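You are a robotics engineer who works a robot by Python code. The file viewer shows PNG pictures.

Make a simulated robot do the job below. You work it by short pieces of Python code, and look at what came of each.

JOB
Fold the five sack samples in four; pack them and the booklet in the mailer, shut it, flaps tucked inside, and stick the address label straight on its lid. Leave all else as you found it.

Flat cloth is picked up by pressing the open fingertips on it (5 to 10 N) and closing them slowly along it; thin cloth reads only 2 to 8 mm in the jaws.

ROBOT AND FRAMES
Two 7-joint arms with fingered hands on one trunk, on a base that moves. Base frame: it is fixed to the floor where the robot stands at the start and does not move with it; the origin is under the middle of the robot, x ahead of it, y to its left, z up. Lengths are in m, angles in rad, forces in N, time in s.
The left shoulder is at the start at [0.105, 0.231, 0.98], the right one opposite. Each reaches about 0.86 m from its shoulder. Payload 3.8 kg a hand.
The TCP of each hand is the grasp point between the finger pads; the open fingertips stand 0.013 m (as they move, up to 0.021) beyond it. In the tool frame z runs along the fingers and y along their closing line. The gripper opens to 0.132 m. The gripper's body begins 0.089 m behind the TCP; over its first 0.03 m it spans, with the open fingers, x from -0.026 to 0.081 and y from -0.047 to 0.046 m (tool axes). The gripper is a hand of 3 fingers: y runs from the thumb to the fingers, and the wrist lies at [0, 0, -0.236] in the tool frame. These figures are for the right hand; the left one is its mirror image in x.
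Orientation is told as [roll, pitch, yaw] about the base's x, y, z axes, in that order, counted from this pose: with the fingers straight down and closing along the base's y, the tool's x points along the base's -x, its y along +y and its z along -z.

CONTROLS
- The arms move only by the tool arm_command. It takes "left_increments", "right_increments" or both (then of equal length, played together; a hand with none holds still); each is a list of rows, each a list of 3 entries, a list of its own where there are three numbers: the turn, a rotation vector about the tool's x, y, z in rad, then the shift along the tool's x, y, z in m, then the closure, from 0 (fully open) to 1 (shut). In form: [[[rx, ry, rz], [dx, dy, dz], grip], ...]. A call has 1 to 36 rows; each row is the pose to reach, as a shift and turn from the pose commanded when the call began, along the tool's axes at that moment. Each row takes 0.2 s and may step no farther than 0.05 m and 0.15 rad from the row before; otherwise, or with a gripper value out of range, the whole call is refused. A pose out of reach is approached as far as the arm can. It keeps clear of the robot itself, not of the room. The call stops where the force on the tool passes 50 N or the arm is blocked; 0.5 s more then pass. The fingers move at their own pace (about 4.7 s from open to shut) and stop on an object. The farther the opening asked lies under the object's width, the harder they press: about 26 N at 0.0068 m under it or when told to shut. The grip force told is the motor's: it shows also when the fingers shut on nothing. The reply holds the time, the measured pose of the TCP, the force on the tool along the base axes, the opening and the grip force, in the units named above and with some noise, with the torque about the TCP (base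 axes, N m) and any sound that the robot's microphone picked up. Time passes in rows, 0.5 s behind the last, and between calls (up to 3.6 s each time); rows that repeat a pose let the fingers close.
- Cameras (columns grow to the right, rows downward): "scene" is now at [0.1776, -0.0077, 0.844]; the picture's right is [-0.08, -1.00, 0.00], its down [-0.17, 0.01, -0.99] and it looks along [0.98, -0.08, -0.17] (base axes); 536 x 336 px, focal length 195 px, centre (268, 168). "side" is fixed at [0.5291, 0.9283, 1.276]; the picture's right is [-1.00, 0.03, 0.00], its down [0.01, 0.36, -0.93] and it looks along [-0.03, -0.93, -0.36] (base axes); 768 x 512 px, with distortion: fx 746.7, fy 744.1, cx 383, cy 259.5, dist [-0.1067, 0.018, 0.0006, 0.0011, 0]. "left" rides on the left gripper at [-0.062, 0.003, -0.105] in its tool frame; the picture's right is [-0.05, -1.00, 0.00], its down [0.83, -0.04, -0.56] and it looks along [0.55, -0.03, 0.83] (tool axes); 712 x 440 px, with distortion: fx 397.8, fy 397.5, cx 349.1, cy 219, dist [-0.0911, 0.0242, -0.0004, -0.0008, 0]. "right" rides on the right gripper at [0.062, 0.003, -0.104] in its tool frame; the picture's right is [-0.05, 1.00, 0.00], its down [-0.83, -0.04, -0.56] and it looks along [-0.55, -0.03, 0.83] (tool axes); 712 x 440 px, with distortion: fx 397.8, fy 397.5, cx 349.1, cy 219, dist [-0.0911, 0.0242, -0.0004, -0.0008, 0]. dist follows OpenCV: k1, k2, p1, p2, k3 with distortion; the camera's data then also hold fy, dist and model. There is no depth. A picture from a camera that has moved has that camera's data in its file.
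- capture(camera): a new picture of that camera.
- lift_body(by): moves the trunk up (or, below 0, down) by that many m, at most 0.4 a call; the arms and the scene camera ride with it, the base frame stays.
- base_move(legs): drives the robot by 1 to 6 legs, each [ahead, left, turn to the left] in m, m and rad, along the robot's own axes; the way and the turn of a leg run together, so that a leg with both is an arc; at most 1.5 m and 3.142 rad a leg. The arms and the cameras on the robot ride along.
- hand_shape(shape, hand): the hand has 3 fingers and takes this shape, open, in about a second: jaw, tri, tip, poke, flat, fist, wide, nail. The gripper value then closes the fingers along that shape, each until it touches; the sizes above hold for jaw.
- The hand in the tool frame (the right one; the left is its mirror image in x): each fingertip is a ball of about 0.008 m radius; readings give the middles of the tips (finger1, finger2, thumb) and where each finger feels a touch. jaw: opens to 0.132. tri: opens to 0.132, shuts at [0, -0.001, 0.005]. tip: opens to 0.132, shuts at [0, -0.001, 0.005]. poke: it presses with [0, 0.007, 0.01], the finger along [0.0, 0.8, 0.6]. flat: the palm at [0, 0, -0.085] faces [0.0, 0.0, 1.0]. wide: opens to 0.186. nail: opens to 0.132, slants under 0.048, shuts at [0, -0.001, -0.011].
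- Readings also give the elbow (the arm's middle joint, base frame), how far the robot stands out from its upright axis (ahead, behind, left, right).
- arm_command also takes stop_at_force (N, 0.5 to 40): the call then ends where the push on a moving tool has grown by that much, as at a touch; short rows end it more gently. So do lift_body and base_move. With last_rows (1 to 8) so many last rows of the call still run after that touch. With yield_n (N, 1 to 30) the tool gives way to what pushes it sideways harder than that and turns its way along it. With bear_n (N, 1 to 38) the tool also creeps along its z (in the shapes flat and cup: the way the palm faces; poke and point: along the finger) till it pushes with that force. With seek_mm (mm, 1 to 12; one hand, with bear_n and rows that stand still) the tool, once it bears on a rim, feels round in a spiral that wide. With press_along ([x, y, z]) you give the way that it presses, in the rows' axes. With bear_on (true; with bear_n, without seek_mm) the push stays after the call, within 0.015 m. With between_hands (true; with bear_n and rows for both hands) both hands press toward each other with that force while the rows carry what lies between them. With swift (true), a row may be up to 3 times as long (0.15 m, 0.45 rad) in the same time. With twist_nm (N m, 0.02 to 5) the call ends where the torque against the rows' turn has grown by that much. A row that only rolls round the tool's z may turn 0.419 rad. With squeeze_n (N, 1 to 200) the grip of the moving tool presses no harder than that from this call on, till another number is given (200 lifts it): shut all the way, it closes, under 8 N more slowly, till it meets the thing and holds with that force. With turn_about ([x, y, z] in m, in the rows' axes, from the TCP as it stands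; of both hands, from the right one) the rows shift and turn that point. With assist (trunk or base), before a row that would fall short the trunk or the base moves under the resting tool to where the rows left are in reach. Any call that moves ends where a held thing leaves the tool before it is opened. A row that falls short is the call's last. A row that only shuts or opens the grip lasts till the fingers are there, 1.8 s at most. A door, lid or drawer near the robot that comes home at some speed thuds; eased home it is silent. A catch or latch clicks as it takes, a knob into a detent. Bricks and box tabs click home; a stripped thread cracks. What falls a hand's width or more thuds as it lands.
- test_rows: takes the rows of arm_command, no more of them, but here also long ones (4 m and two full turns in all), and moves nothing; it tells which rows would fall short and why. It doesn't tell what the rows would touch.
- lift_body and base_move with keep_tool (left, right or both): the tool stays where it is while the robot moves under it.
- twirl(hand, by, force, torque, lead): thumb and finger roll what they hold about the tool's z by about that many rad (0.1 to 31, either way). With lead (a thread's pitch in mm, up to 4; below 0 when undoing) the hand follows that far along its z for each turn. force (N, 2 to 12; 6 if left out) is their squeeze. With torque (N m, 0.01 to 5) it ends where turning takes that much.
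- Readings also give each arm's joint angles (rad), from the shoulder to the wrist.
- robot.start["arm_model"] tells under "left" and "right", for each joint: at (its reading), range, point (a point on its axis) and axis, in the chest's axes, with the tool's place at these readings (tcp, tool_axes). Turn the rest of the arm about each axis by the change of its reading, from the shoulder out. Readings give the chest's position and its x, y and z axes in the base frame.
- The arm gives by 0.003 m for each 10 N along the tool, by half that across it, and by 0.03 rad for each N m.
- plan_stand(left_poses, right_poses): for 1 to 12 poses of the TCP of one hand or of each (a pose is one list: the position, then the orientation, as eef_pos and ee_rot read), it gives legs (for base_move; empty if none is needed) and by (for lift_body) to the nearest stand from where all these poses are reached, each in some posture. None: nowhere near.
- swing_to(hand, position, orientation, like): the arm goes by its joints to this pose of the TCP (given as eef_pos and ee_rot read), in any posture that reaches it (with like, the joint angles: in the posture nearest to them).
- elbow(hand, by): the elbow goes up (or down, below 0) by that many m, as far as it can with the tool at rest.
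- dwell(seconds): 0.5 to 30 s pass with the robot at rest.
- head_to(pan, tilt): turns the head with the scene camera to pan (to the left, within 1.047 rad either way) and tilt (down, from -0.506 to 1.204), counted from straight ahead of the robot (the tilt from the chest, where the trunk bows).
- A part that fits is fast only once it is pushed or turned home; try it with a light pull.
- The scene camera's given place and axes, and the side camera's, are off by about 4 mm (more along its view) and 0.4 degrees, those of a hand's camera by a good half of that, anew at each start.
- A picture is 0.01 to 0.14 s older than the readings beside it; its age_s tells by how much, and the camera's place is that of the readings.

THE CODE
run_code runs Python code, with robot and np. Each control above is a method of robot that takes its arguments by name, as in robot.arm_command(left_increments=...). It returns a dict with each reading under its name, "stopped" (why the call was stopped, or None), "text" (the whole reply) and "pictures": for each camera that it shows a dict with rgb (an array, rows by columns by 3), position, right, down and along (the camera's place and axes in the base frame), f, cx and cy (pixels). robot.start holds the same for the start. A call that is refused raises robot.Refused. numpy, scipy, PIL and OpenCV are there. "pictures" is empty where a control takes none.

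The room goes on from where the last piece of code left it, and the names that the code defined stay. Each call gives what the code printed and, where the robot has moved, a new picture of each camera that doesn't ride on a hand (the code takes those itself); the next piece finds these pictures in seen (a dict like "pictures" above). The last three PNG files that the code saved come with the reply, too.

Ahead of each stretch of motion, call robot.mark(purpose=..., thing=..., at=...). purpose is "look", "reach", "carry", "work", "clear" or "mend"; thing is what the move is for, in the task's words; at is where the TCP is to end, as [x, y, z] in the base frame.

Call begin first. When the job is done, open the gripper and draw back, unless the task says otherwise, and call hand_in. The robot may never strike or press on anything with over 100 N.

Request:
begin()

```text
The code runs in /workdir/runs/start0.
t: 0.0
left_eef_pos: [0.3908, 0.1967, 1.0684]
left_ee_rot: [-0.005, -0.007, 0.005]
left_force: [0.0, 0.0, 0.0]
left_wrist_torque: [0.0, 0.0, 0.0]
left_grip_width: 0.132
left_finger_force: 0.0
left_shape: jaw
left_fingertips: [[-0.0126, 0.0742, 0.0048], [0.0115, 0.0746, 0.0049], [-0.0001, -0.0748, 0.0039]]
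left_joint angles: [2.852, 1.367, -1.34, 1.798, -0.831, 2.016, -0.333]
left_elbow: [0.284, 0.435, 1.1559]
right_eef_pos: [0.4182, -0.1322, 1.0069]
right_ee_rot: [0.006, 0.0, 0.0]
right_force: [0.0, 0.0, 0.0]
right_wrist_torque: [0.0, 0.0, 0.0]
right_grip_width: 0.132
right_finger_force: 0.1
right_shape: jaw
right_fingertips: [[0.0124, 0.0734, 0.0045], [-0.0124, 0.0744, 0.0053], [0.0004, -0.075, 0.0041]]
right_joint angles: [2.733, 1.223, -1.365, 1.85, 2.224, -1.831, -0.257]
right_elbow: [0.3242, -0.4011, 1.148]
trunk travel left (down, up): [-0.258, 0.223]
robot x, y, heading: [-0.0041, 0.0008, 0.006]
stands out: [0.48, 0.3, 0.5, 0.46]
chest position: [0.0621, -0.0, 0.9632]
chest axes: [[0.8204, 0.0, -0.5717], [0.0, 1.0, 0.0], [0.5717, 0.0, 0.8204]]
head pan, tilt: [-0.082, 0.169]
at 0 s; pictures: scene, side
```

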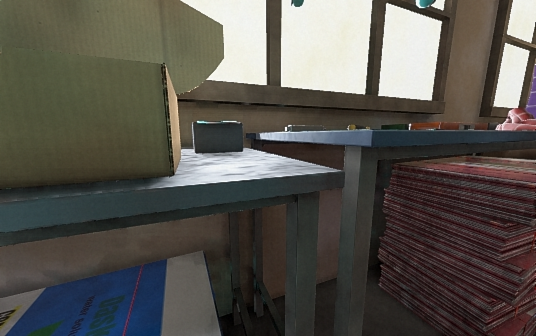

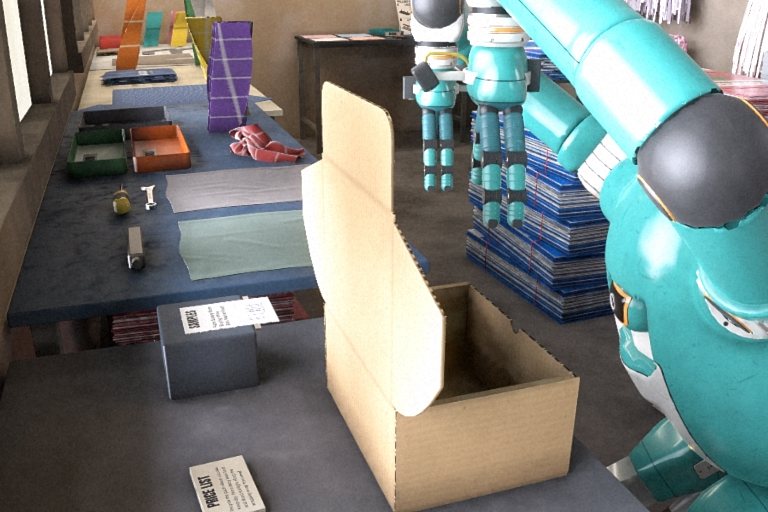

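```python
import numpy as np, cv2, json
from PIL import Image
print(robot.start.keys())
for k,v in robot.start.items():
    if k not in ('pictures',): print(k, v)
def save(p,name,s=1):
    im=Image.fromarray(p['rgb'])
    if s!=1: im=im.resize((int(im.width*s),int(im.height*s)),Image.LANCZOS)
    im.save(name)
P={}
for c in ['scene','side','left','right']:
    r=robot.capture(camera=c)
    P[c]=r['pictures'][c]
    print(c,{k:v for k,v in P[c].items() if k!='rgb'})
save(P['side'],'side.png',2)
save(P['left'],'left.png',1.5)
save(P['right'],'right.png',1.5)
```

```text
dict_keys(['stopped', 'text', 't', 'left_eef_pos', 'left_ee_rot', 'left_force', 'left_wrist_torque', 'left_grip_width', 'left_finger_force', 'left_shape', 'left_fingertips', 'left_joint angles', 'left_elbow', 'right_eef_pos', 'right_ee_rot', 'right_force', 'right_wrist_torque', 'right_grip_width', 'right_finger_force', 'right_shape', 'right_fingertips', 'right_joint angles', 'right_elbow', 'trunk travel left (down, up)', 'robot x, y, heading', 'stands out', 'chest position', 'chest axes', 'head pan, tilt', 'pictures', 'arm_model'])
stopped None
text t: 0.0
left_eef_pos: [0.3908, 0.1967, 1.0684]
left_ee_rot: [-0.005, -0.007, 0.005]
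left_force: [0.0, 0.0, 0.0]
left_wrist_torque: [0.0, 0.0, 0.0]
left_grip_width: 0.132
left_finger_force: 0.0
left_shape: jaw
left_fingertips: [[-0.0126, 0.0742, 0.0048], [0.0115, 0.0746, 0.0049], [-0.0001, -0.0748, 0.0039]]
left_joint angles: [2.852, 1.367, -1.34, 1.798, -0.831, 2.016, -0.333]
left_elbow: [0.284, 0.435, 1.1559]
right_eef_pos: [0.4182, -0.1322, 1.0069]
right_ee_rot: [0.006, 0.0, 0.0]
right_force: [0.0, 0.0, 0.0]
right_wrist_torque: [0.0, 0.0, 0.0]
right_grip_width: 0.132
right_finger_force: 0.1
right_shape: jaw
right_fingertips: [[0.0124, 0.0734, 0.0045], [-0.0124, 0.0744, 0.0053], [0.0004, -0.075, 0.0041]]
right_joint angles: [2.733, 1.223, -1.365, 1.85, 2.224, -1.831, -0.257]
right_elbow: [0.3242, -0.4011, 1.148]
trunk travel left (down, up): [-0.258, 0.223]
robot x, y, heading: [-0.0041, 0.0008, 0.006]
stands out: [0.48, 0.3, 0.5, 0.46]
chest position: [0.0621, -0.0, 0.9632]
chest axes: [[0.8204, 0.0, -0.5717], [0.0, 1.0, 0.0], [0.5717, 0.0, 0.8204]]
head pan, tilt: [-0.082, 0.169]
t 0.0
left_eef_pos [0.3908, 0.1967, 1.0684]
left_ee_rot [-0.005, -0.007, 0.005]
left_force [0.0, 0.0, 0.0]
left_wrist_torque [0.0, 0.0, 0.0]
left_grip_width 0.132
left_finger_force 0.0
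left_shape jaw
left_fingertips [[-0.0126, 0.0742, 0.0048], [0.0115, 0.0746, 0.0049], [-0.0001, -0.0748, 0.0039]]
left_joint angles [2.852, 1.367, -1.34, 1.798, -0.831, 2.016, -0.333]
left_elbow [0.284, 0.435, 1.1559]
right_eef_pos [0.4182, -0.1322, 1.0069]
right_ee_rot [0.006, 0.0, 0.0]
right_force [0.0, 0.0, 0.0]
right_wrist_torque [0.0, 0.0, 0.0]
right_grip_width 0.132
right_finger_force 0.1
right_shape jaw
right_fingertips [[0.0124, 0.0734, 0.0045], [-0.0124, 0.0744, 0.0053], [0.0004, -0.075, 0.0041]]
right_joint angles [2.733, 1.223, -1.365, 1.85, 2.224, -1.831, -0.257]
right_elbow [0.3242, -0.4011, 1.148]
trunk travel left (down, up) [-0.258, 0.223]
robot x, y, heading [-0.0041, 0.0008, 0.006]
stands out [0.48, 0.3, 0.5, 0.46]
chest position [0.0621, -0.0, 0.9632]
chest axes [[0.8204, 0.0, -0.5717], [0.0, 1.0, 0.0], [0.5717, 0.0, 0.8204]]
head pan, tilt [-0.082, 0.169]
arm_model {'left': {'at': [2.85169, 1.36589, -1.34076, 1.79682, -0.83078, 2.01568, -0.33266], 'range': [[-1.15192, 2.96706], [-0.40143, 2.56563], [-2.56563, 2.56563], [0.03491, 2.51327], [-2.86234, 2.86234], [-2.00713, 2.00713], [-3.00197, 3.00197]], 'point': [[0.02, 0.1739, 0.0], [0.0258, 0.2311, 0.0382], [0.0392, 0.2987, 0.106], [0.0711, 0.4355, 0.2851], [0.0747, 0.37, 0.3603], [0.0733, 0.1982, 0.4672], [0.1051, 0.1979, 0.4223]], 'axis': [[0.0, -0.9553, -0.2955], [-0.9583, -0.0845, 0.273], [-0.1383, -0.6991, -0.7015], [0.9901, -0.0797, -0.1157], [0.0067, 0.8492, -0.528], [0.7713, 0.3317, 0.5432], [-0.5773, 0.0054, 0.8165]], 'slides': [False, False, False, False, False, False, False], 'tcp': [0.2098, 0.1969, 0.2742], 'tool_axes': [[-0.8165, -0.0054, -0.5773], [-0.0013, 1.0, -0.0075], [0.5773, -0.0054, -0.8165]]}, 'right': {'at': [2.73371, 1.22348, -1.36467, 1.8504, 2.22303, -1.83033, -0.25621], 'range':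 [[-1.15192, 2.96706], [-0.40143, 2.56563], [-2.56563, 2.56563], [0.03491, 2.51327], [-2.86234, 2.86234], [-2.00713, 2.00713], [-3.00197, 3.00197]], 'point': [[0.02, -0.1739, 0.0], [0.0281, -0.2314, 0.0374], [0.0512, -0.2892, 0.1113], [0.1088, -0.4006, 0.3013], [0.1215, -0.3222, 0.3615], [0.1318, -0.1332, 0.4332], [0.1633, -0.1329, 0.3881]], 'axis': [[0.0, -0.9553, 0.2955], [0.918, -0.1172, -0.3789], [0.2392, -0.5984, 0.7646], [-0.9633, -0.0475, 0.2642], [0.051, 0.9338, 0.3541], [0.7941, -0.2529, 0.5526], [0.5722, 0.0048, -0.8201]], 'slides': [False, False, False, False, False, False, False], 'tcp': [0.267, -0.1321, 0.2394], 'tool_axes': [[-0.8201, -0.0005, -0.5722], [-0.0032, 1.0, 0.0036], [0.5722, 0.0048, -0.8201]]}}
scene {'position': array([ 0.1776, -0.0077,  0.844 ]), 'right': array([-0.0819, -0.9966,  0.    ]), 'down': array([-0.1678,  0.0138, -0.9857]), 'along': array([ 0.9824, -0.0807, -0.1684]), 'f': 195.0, 'cx': 268.0, 'cy': 168.0, 'age_s': 0.03}
side {'position': array([0.5291, 0.9283, 1.276 ]), 'right': array([-0.9996,  0.0295,  0.    ]), 'down': array([ 0.0107,  0.3613, -0.9324]), 'along': array([-0.0275, -0.932 , -0.3615]), 'f': 746.7, 'cx': 383.0, 'cy': 259.5, 'fy': 744.1, 'dist': array([-0.1067,  0.018 ,  0.0006,  0.0011,  0.    ]), 'model': 'radial', 'age_s': 0.091}
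left {'position': array([0.4524, 0.201 , 1.1729]), 'right': array([ 0.0576, -0.9984,  0.0054]), 'down': array([-0.8345, -0.0452,  0.5492]), 'along': array([-0.548 , -0.0361, -0.8356]), 'f': 397.8, 'cx': 349.1, 'cy': 219.0, 'fy': 397.5, 'dist': array([-0.0911,  0.0242, -0.0004, -0.0008,  0.    ]), 'model': 'radial', 'age_s': 0.037}
right {'position': array([ 0.3558, -0.1291,  1.1116]), 'right': array([0.0512, 0.9987, 0.0053]), 'down': array([ 0.83  , -0.0455,  0.5559]), 'along': array([ 0.5553, -0.0241, -0.8312]), 'f': 397.8, 'cx': 349.1, 'cy': 219.0, 'fy': 397.5, 'dist': array([-0.0911,  0.0242, -0.0004, -0.0008,  0.    ]), 'model': 'radial', 'age_s': 0.04}
at 0 s; pictures: side.png, left.png, right.png
```

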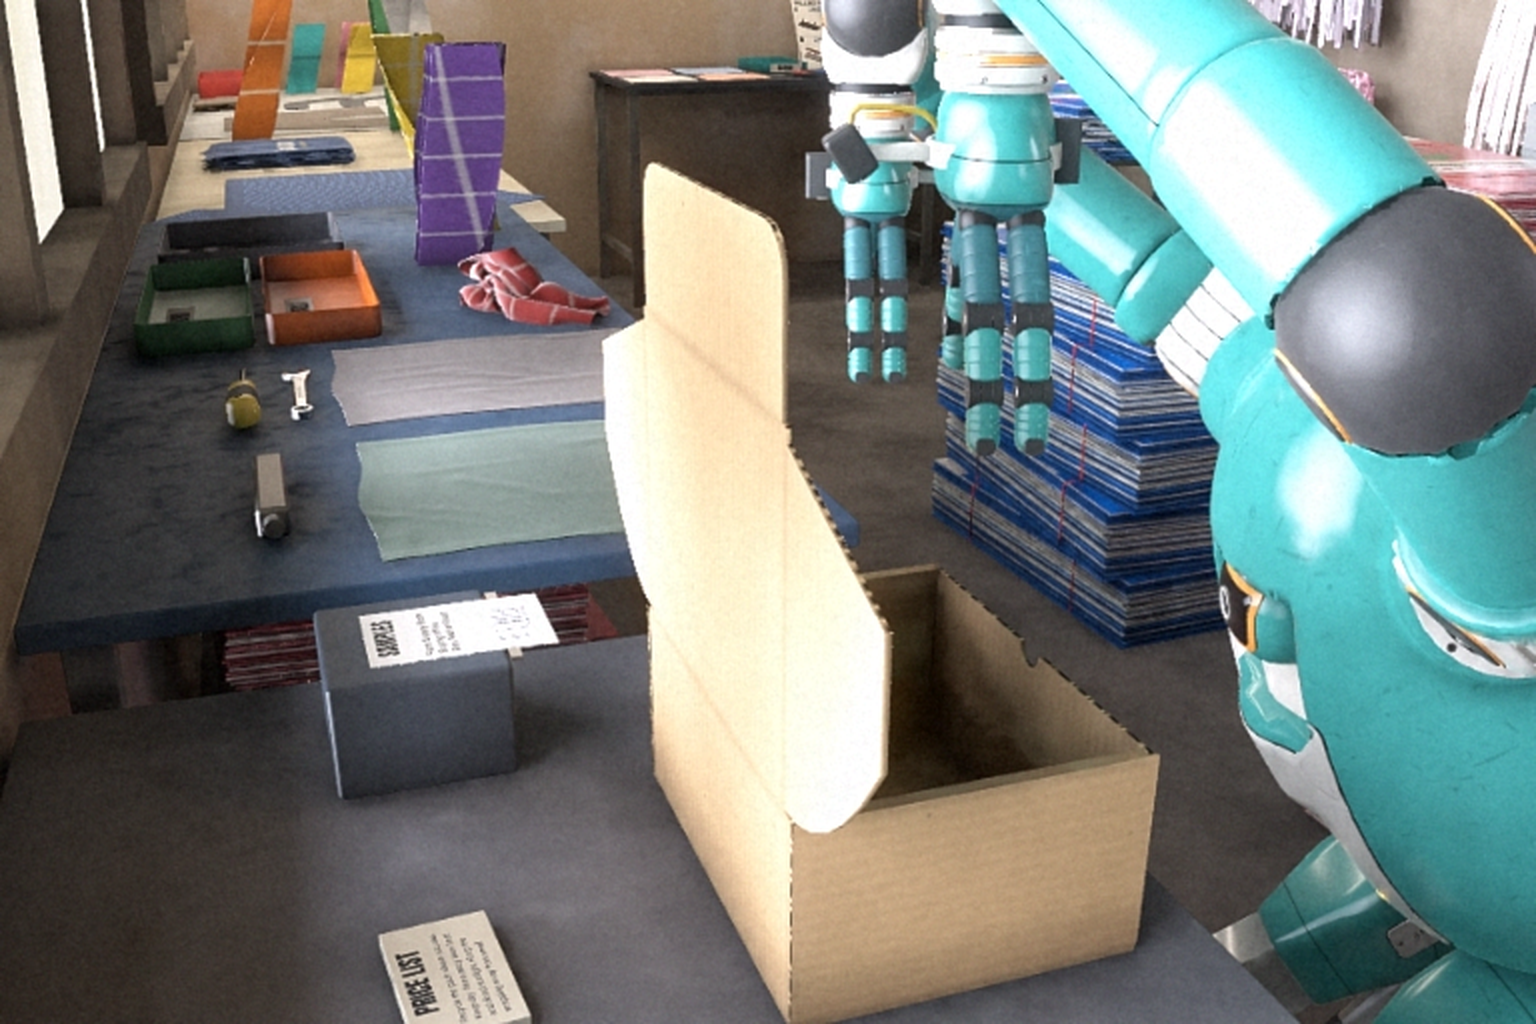

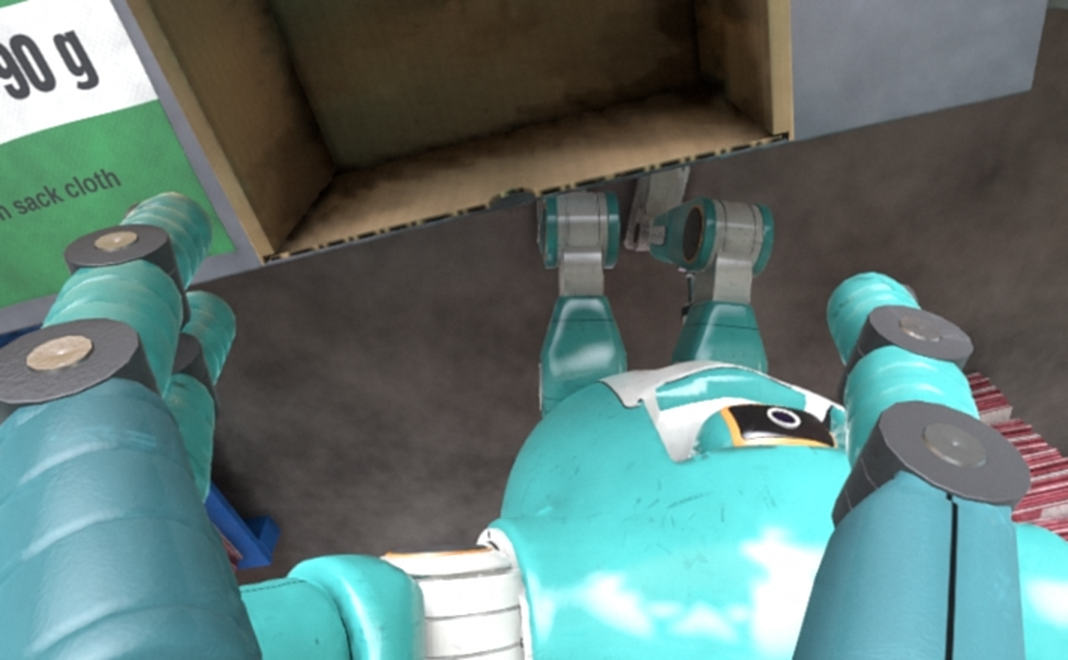

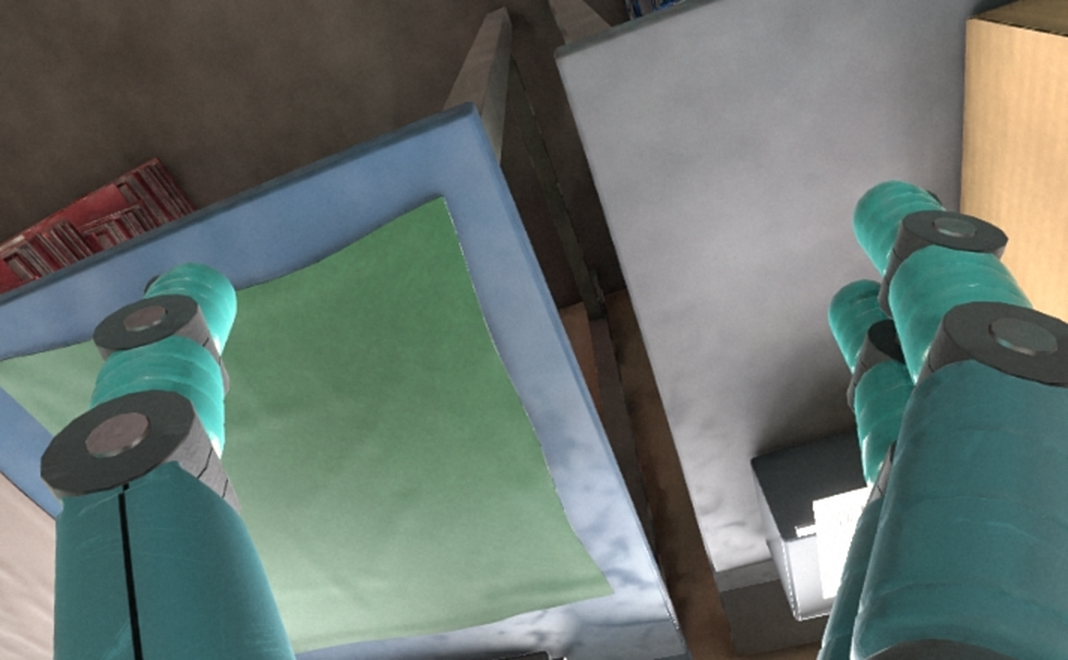

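```python
from scipy.spatial.transform import Rotation as Rot
def K(p): return np.array([[p['f'],0,p['cx']],[0,p.get('fy',p['f']),p['cy']],[0,0,1.]])
def D(p): return np.array(p.get('dist',np.zeros(5)),float)
def Rc(p):
    M=np.array([p['right'],p['down'],p['along']],float).T
    U,S,Vt=np.linalg.svd(M); return U@Vt
def ray(p,u,v):
    xy=cv2.undistortPointsIter(np.array([[[u,v]]],float),K(p),D(p),None,None,(3,50,1e-9))[0,0]
    d=Rc(p)@np.array([xy[0],xy[1],1.]); return np.array(p['position'],float),d/np.linalg.norm(d)
def onz(p,u,v,z):
    o,d=ray(p,u,v); return o+d*(z-o[2])/d[2]
def proj(p,X):
    X=np.atleast_2d(np.array(X,float)); Y=(X-p['position'])@Rc(p)
    uv,_=cv2.projectPoints(Y,np.zeros(3),np.zeros(3),K(p),D(p)); return uv[:,0]
def tri(*obs):
    A=np.zeros((3,3));b=np.zeros(3);rs=[]
    for p,u,v in obs:
        o,d=ray(p,u,v); M=np.eye(3)-np.outer(d,d); A+=M;b+=M@o; rs.append((o,M))
    X=np.linalg.solve(A,b); return X,[round(float(np.linalg.norm(M@(X-o))),4) for o,M in rs]
np.set_printoptions(precision=4,suppress=True,linewidth=150)
P0=dict(P)
print('box front right top',tri((P['side'],470,284),(P['left'],789/1.5,137/1.5),(P['scene'],164,63)))
print('box front left top',tri((P['side'],579,377),(P['left'],264/1.5,261/1.5)))
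print('table corner',tri((P['right'],556/1.5,55/1.5),(P['left'],1031/1.5,89/1.5),(P['scene'],344,171)))
robot.mark(purpose='look',thing='table with the sack samples',at=[0.39,0.2,1.28])
r=robot.lift_body(by=0.22); print(r['text'])
r=robot.head_to(pan=0.6,tilt=0.5); print(r['text'])
for c in ['scene','side','left','right']:
    P[c]=robot.capture(camera=c)['pictures'][c]
save(P['scene'],'scene.png',2.5)
save(P['left'],'left.png',1.5)
save(P['right'],'right.png',1.5)
```

```text
box front right top (array([0.3927, 0.0783, 0.9133]), [0.0033, 0.0033, 0.0008])
box front left top (array([0.321 , 0.3166, 0.9176]), [0.0034, 0.0034])
table corner (array([ 0.4042, -0.1179,  0.8023]), [0.0037, 0.0031, 0.0026])
t: 3.2
left_eef_pos: [0.3938, 0.1968, 1.2858]
left_ee_rot: [-0.005, -0.002, 0.005]
left_force: [-0.3, -0.1, 0.1]
left_wrist_torque: [0.0, -0.06, 0.0]
left_grip_width: 0.132
left_finger_force: 0.0
left_shape: jaw
left_fingertips: [[-0.0126, 0.0742, 0.0048], [0.0115, 0.0746, 0.0049], [-0.0001, -0.0748, 0.0039]]
left_joint angles: [2.19, 1.168, -1.237, 1.548, -0.99, 2.005, -0.543]
left_elbow: [0.234, 0.409, 1.3812]
right_eef_pos: [0.4201, -0.1322, 1.2241]
right_ee_rot: [0.008, 0.005, 0.002]
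right_force: [-0.2, -0.5, 0.2]
right_wrist_torque: [0.08, -0.04, -0.01]
right_grip_width: 0.132
right_finger_force: 0.0
right_shape: jaw
right_fingertips: [[0.0124, 0.0734, 0.0045], [-0.0124, 0.0744, 0.0053], [0.0004, -0.075, 0.0041]]
right_joint angles: [1.93, 0.948, -0.981, 1.569, 1.963, -2.007, -0.38]
right_elbow: [0.296, -0.3691, 1.3231]
trunk travel left (down, up): [-0.478, 0.003]
robot x, y, heading: [-0.0039, 0.0008, 0.006]
stands out: [0.48, 0.28, 0.48, 0.44]
chest position: [-0.0132, -0.0001, 1.1806]
chest axes: [[0.9902, 0.0, -0.1399], [0.0, 1.0, 0.0], [0.1399, 0.0, 0.9902]]
head pan, tilt: [-0.082, 0.169]
t: 4.7
left_eef_pos: [0.3917, 0.1968, 1.2875]
left_ee_rot: [-0.005, -0.005, 0.005]
left_force: [0.3, 0.0, 0.0]
left_wrist_torque: [0.01, 0.04, 0.0]
left_grip_width: 0.132
left_finger_force: 0.1
left_shape: jaw
left_fingertips: [[-0.0126, 0.0742, 0.0048], [0.0115, 0.0746, 0.0049], [-0.0001, -0.0748, 0.0039]]
left_joint angles: [2.192, 1.168, -1.236, 1.55, -0.99, 2.005, -0.541]
left_elbow: [0.2332, 0.4089, 1.3819]
right_eef_pos: [0.4184, -0.1321, 1.2261]
right_ee_rot: [0.009, 0.0, 0.002]
right_force: [0.1, -0.2, 0.1]
right_wrist_torque: [0.04, 0.02, 0.0]
right_grip_width: 0.132
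right_finger_force: 0.1
right_shape: jaw
right_fingertips: [[0.0124, 0.0734, 0.0045], [-0.0124, 0.0744, 0.0053], [0.0004, -0.075, 0.0041]]
right_joint angles: [1.934, 0.949, -0.979, 1.573, 1.963, -2.007, -0.379]
right_elbow: [0.2951, -0.369, 1.324]
trunk travel left (down, up): [-0.478, 0.003]
robot x, y, heading: [-0.0041, 0.0008, 0.006]
stands out: [0.48, 0.28, 0.48, 0.44]
chest position: [-0.0144, 0.0001, 1.1809]
chest axes: [[0.9903, 0.0, -0.1386], [0.0, 1.0, 0.0], [0.1386, 0.0, 0.9903]]
head pan, tilt: [0.6, 0.501]
at 5 s; pictures: scene, side, scene.png, left.png, right.png
```

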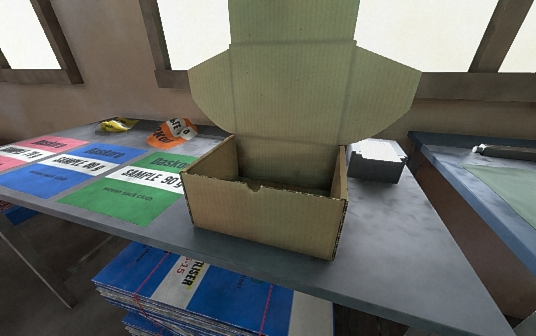

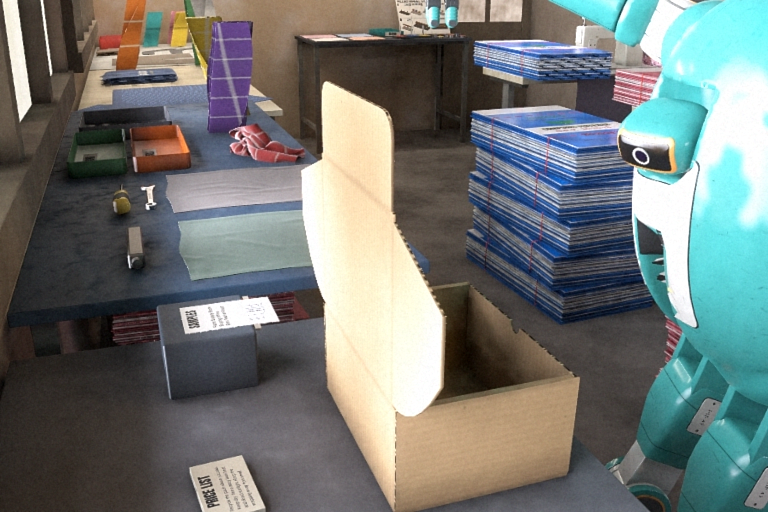

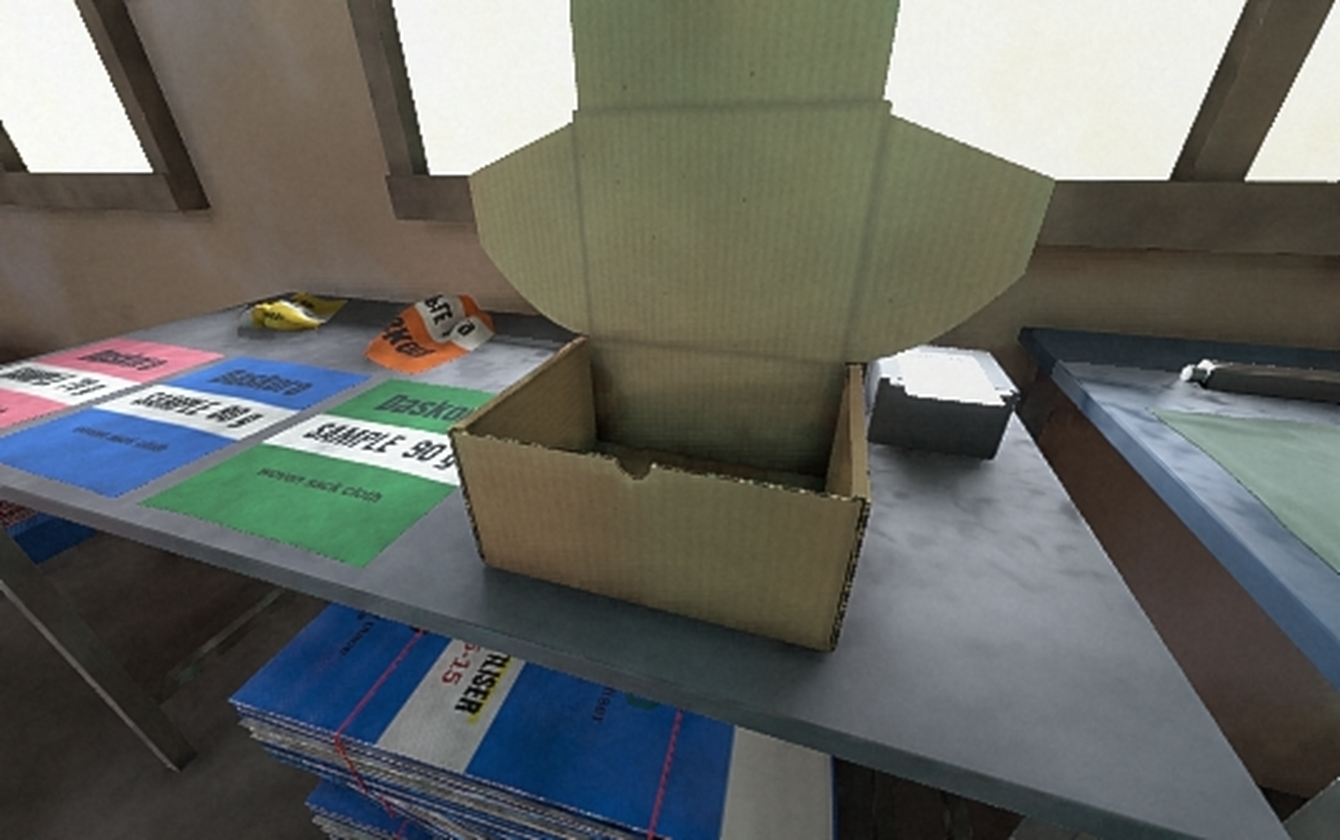

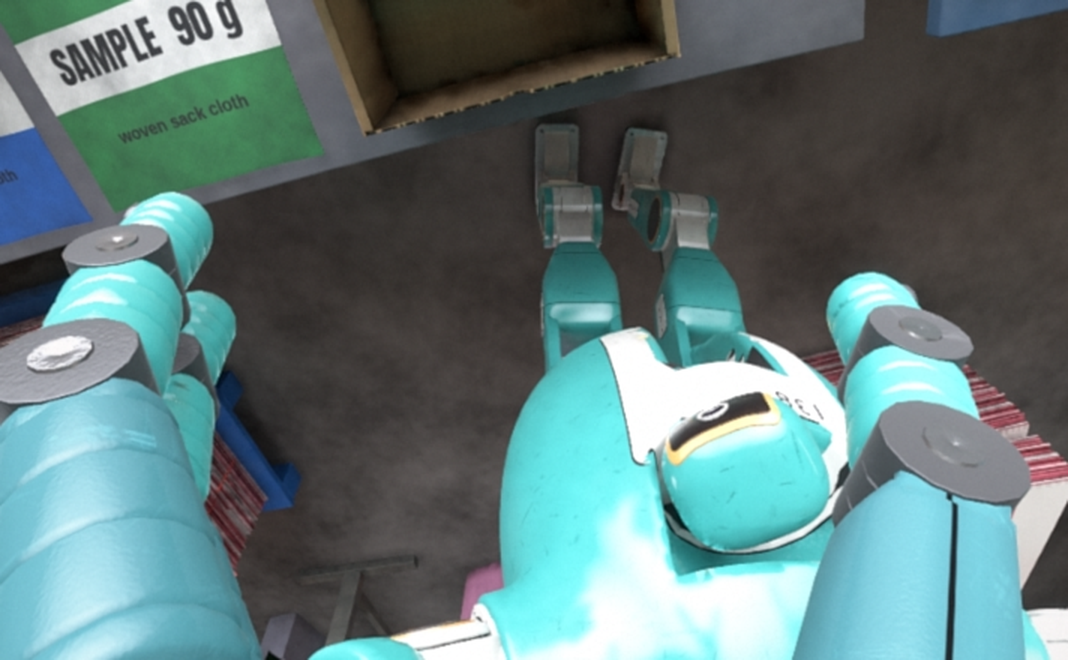

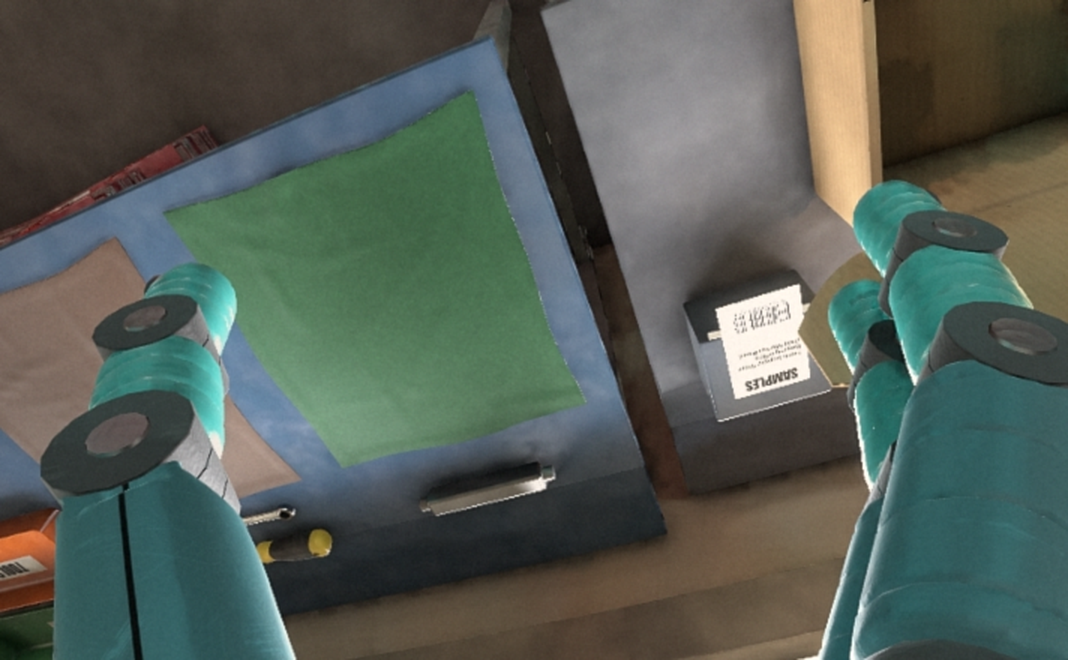

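```python
P1=dict(P)
r=robot.head_to(pan=1.04,tilt=0.45)
P['scene']=robot.capture(camera='scene')['pictures']['scene']
P2=dict(P)
save(P['scene'],'scene.png',3)
print({k:v for k,v in P['scene'].items() if k!='rgb'})
print({k:v for k,v in P1['scene'].items() if k!='rgb'})
```

```text
{'position': array([0.1731, 0.0667, 1.0697]), 'right': array([ 0.7163, -0.6978,  0.    ]), 'down': array([-0.3043, -0.3124, -0.8999]), 'along': array([ 0.6279,  0.6446, -0.4361]), 'f': 195.0, 'cx': 268.0, 'cy': 168.0, 'age_s': 0.027}
{'position': array([0.1842, 0.052 , 1.0652]), 'right': array([ 0.5646, -0.8254,  0.    ]), 'down': array([-0.396 , -0.2709, -0.8774]), 'along': array([ 0.7241,  0.4954, -0.4798]), 'f': 195.0, 'cx': 268.0, 'cy': 168.0, 'age_s': 0.036}
at 6 s; pictures: scene, side, scene.png
```

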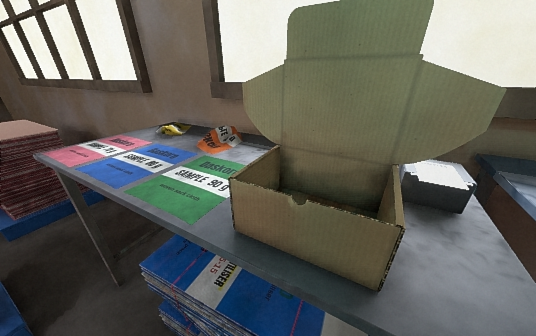

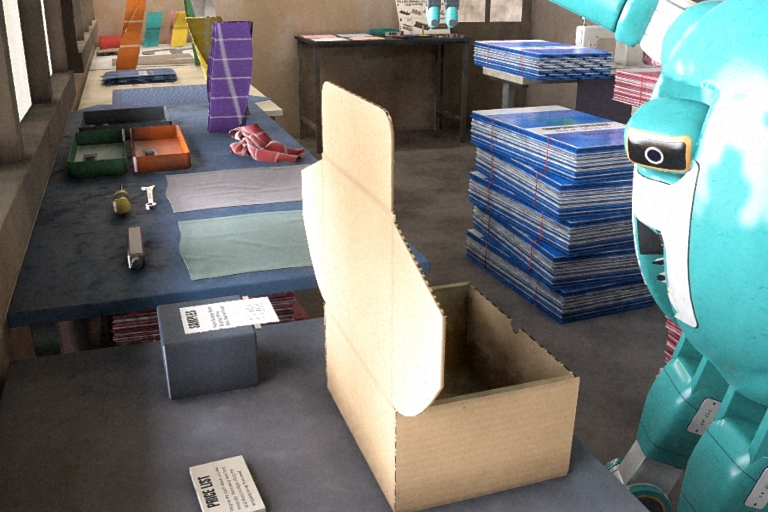

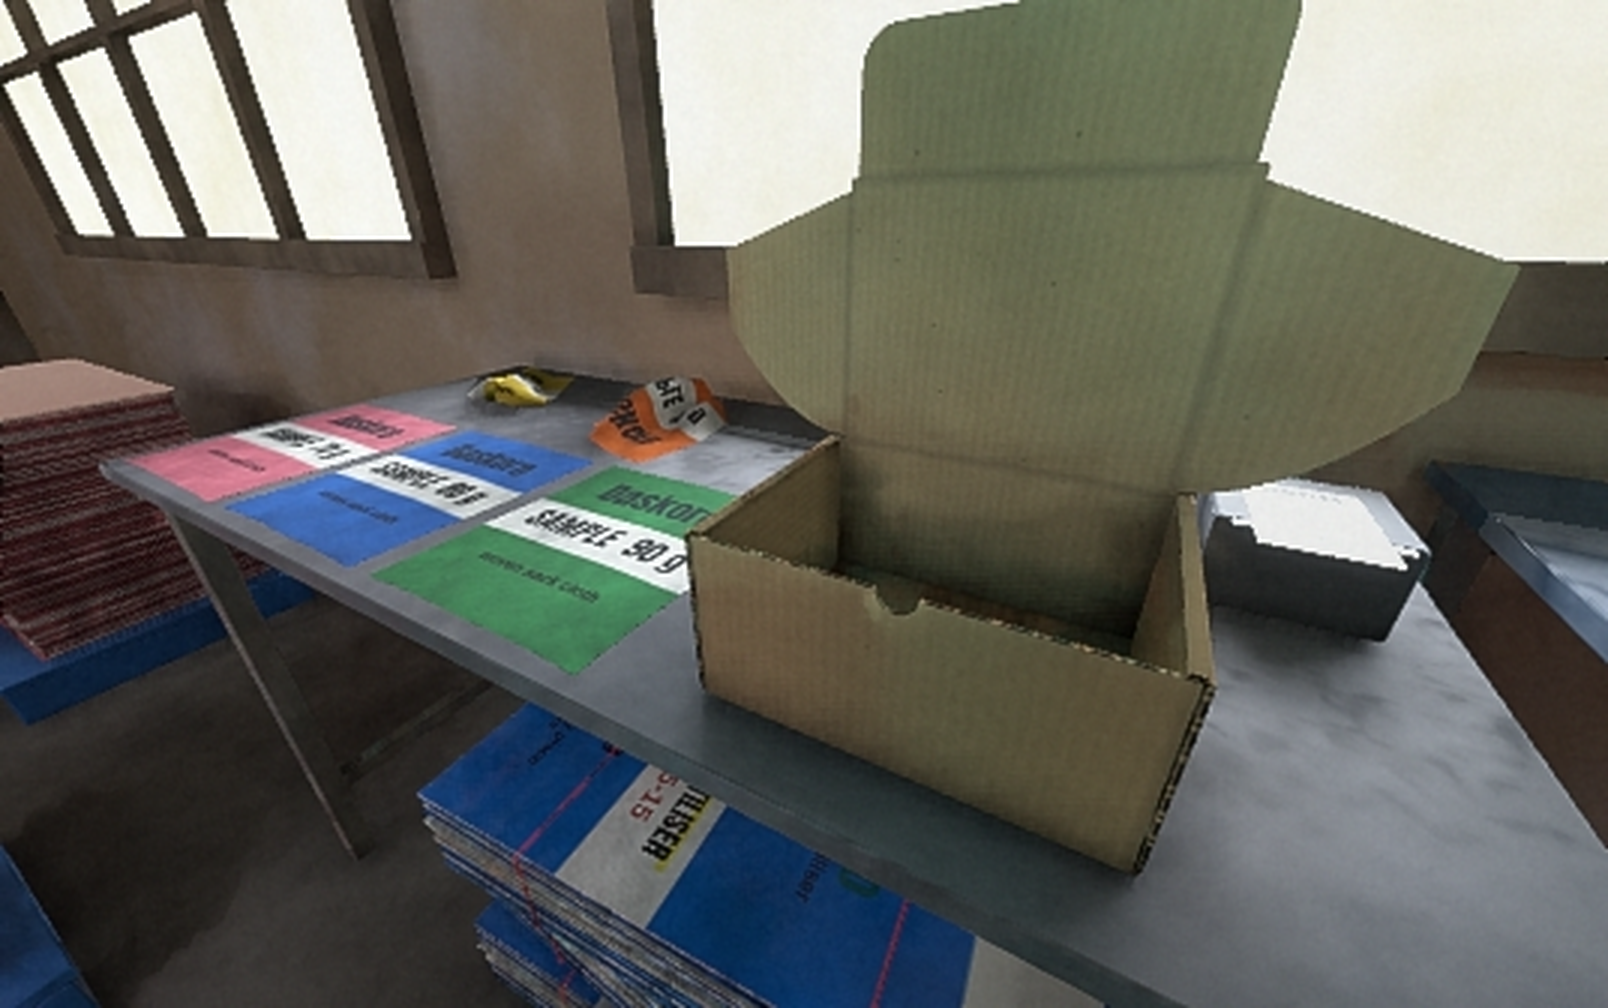

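```python
zt=0.80
s=P2['scene']
pts={'tabFL':(101,461),'tabBL':(517,366),'gFR':(573,674),'gFL':(373,574),'gBL':(606,466),'bFR':(345,567),'bFL':(226,506),'bBL':(457,433),'bBR':(595,463),'pFR':(208,503),'pFL':(130,461),'pBL':(359,403),'pBR':(457,427),'orange':(650,440),'yellow':(520,398),'boxFL':(705,693),'boxFR':(1135,875)}
for k,(u,v) in pts.items(): print(k,onz(s,u/3,v/3,zt))
L=P1['left']
for k,(u,v) in {'gFR':(324,152),'gFL':(112,212),'bFR':(93,218),'tabFR':(863,38),'edge':(300,178),'edge2':(20,260)}.items(): print('L',k,onz(L,u/1.5,v/1.5,zt))
print(tri((L,324/1.5,152/1.5),(s,573/3,674/3),(P0['left'],234/1.5,251/1.5)))
S=P0['side']
for k,(u,v) in {'boxBLbot':(790,1022),'boxFLbot':(1136,946),'boxBRbot':(655,774),'blockBL':(342,797),'blockFL':(516,768),'tabBR':(20,722)}.items(): print('S',k,onz(S,u/2,v/2,zt))
for k,(u,v) in {'bookBR':(379,932),'bookFR':(486,910),'bookF':(532,1018)}.items(): print('S',k,onz(S,u/2,v/2,zt+0.006))
def ortho(p,z,c,ex,ey,w,h,res=0.001):
    # picture right = ex, picture down = ey
    xs=(np.arange(int(w/res))-w/res/2)*res; ys=(np.arange(int(h/res))-h/res/2)*res
    X,Y=np.meshgrid(xs,ys); W=np.array([c[0],c[1],z])+X[...,None]*np.array(ex)+Y[...,None]*np.array(ey)
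    Wf=W.reshape(-1,3); Yc=(Wf-p['position'])@Rc(p)
    x=Yc[:,0]/Yc[:,2]; y=Yc[:,1]/Yc[:,2]; r2=x*x+y*y; k1,k2,p1,p2,k3=D(p)
    f=1+k1*r2+k2*r2*r2; xd=x*f+2*p1*x*y+p2*(r2+2*x*x); yd=y*f+p1*(r2+2*y*y)+2*p2*x*y
    u=K(p)[0,0]*xd+p['cx']; v=K(p)[1,1]*yd+p['cy']; bad=(Yc[:,2]<=0.01)|(r2>4); u[bad]=-1e3
    return cv2.remap(p['rgb'],u.reshape(X.shape).astype(np.float32),v.reshape(X.shape).astype(np.float32),cv2.INTER_CUBIC)
Image.fromarray(ortho(s,zt,(0.5,0.5),(0,-1,0),(-1,0,0),1.5,1.1)).save('o.png')
Image.fromarray(s['rgb'][110:165,145:255]).resize((1320,660),Image.BICUBIC).save('crop.png')
Image.fromarray(P1['right']['rgb'][160:300,440:580]).resize((980,980),Image.BICUBIC).save('crop2.png')
```

```text
tabFL [0.0196 1.1646 0.8   ]
tabBL [0.5928 1.3447 0.8   ]
gFR [0.2723 0.3873 0.8   ]
gFL [0.2047 0.6228 0.8   ]
gBL [0.4625 0.7102 0.8   ]
bFR [0.1899 0.6529 0.8   ]
bFL [0.1235 0.8853 0.8   ]
bBL [0.3711 0.9713 0.8   ]
bBR [0.4575 0.7288 0.8   ]
pFR [0.1102 0.9083 0.8   ]
pFL [0.0455 1.1394 0.8   ]
pBL [0.3033 1.2477 0.8   ]
pBR [0.3795 1.0003 0.8   ]
orange [0.5506 0.7556 0.8   ]
yellow [0.5043 1.0939 0.8   ]
boxFL [0.3246 0.3123 0.8   ]
boxFR [0.3982 0.0805 0.8   ]
L gFR [0.2654 0.3883 0.8   ]
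L gFL [0.191  0.6318 0.8   ]
L bFR [0.183  0.6562 0.8   ]
L tabFR [ 0.4063 -0.1235  0.8   ]
L edge [0.237  0.4166 0.8   ]
L edge2 [0.1267 0.7642 0.8   ]
(array([0.2682, 0.385 , 0.8067]), [0.0012, 0.0045, 0.0033])
S boxBLbot [0.5011 0.363  0.8   ]
S boxFLbot [0.3219 0.312  0.8   ]
S boxBRbot [0.5737 0.1328 0.8   ]
S blockBL [0.7611 0.1564 0.8   ]
S blockFL [0.6602 0.1238 0.8   ]
S tabBR [1.0018 0.0617 0.8   ]
S bookBR [0.7089 0.2975 0.806 ]
S bookFR [0.6564 0.279  0.806 ]
S bookF [0.6228 0.3647 0.806 ]
at 6 s; pictures: o.png, crop.png, crop2.png
```

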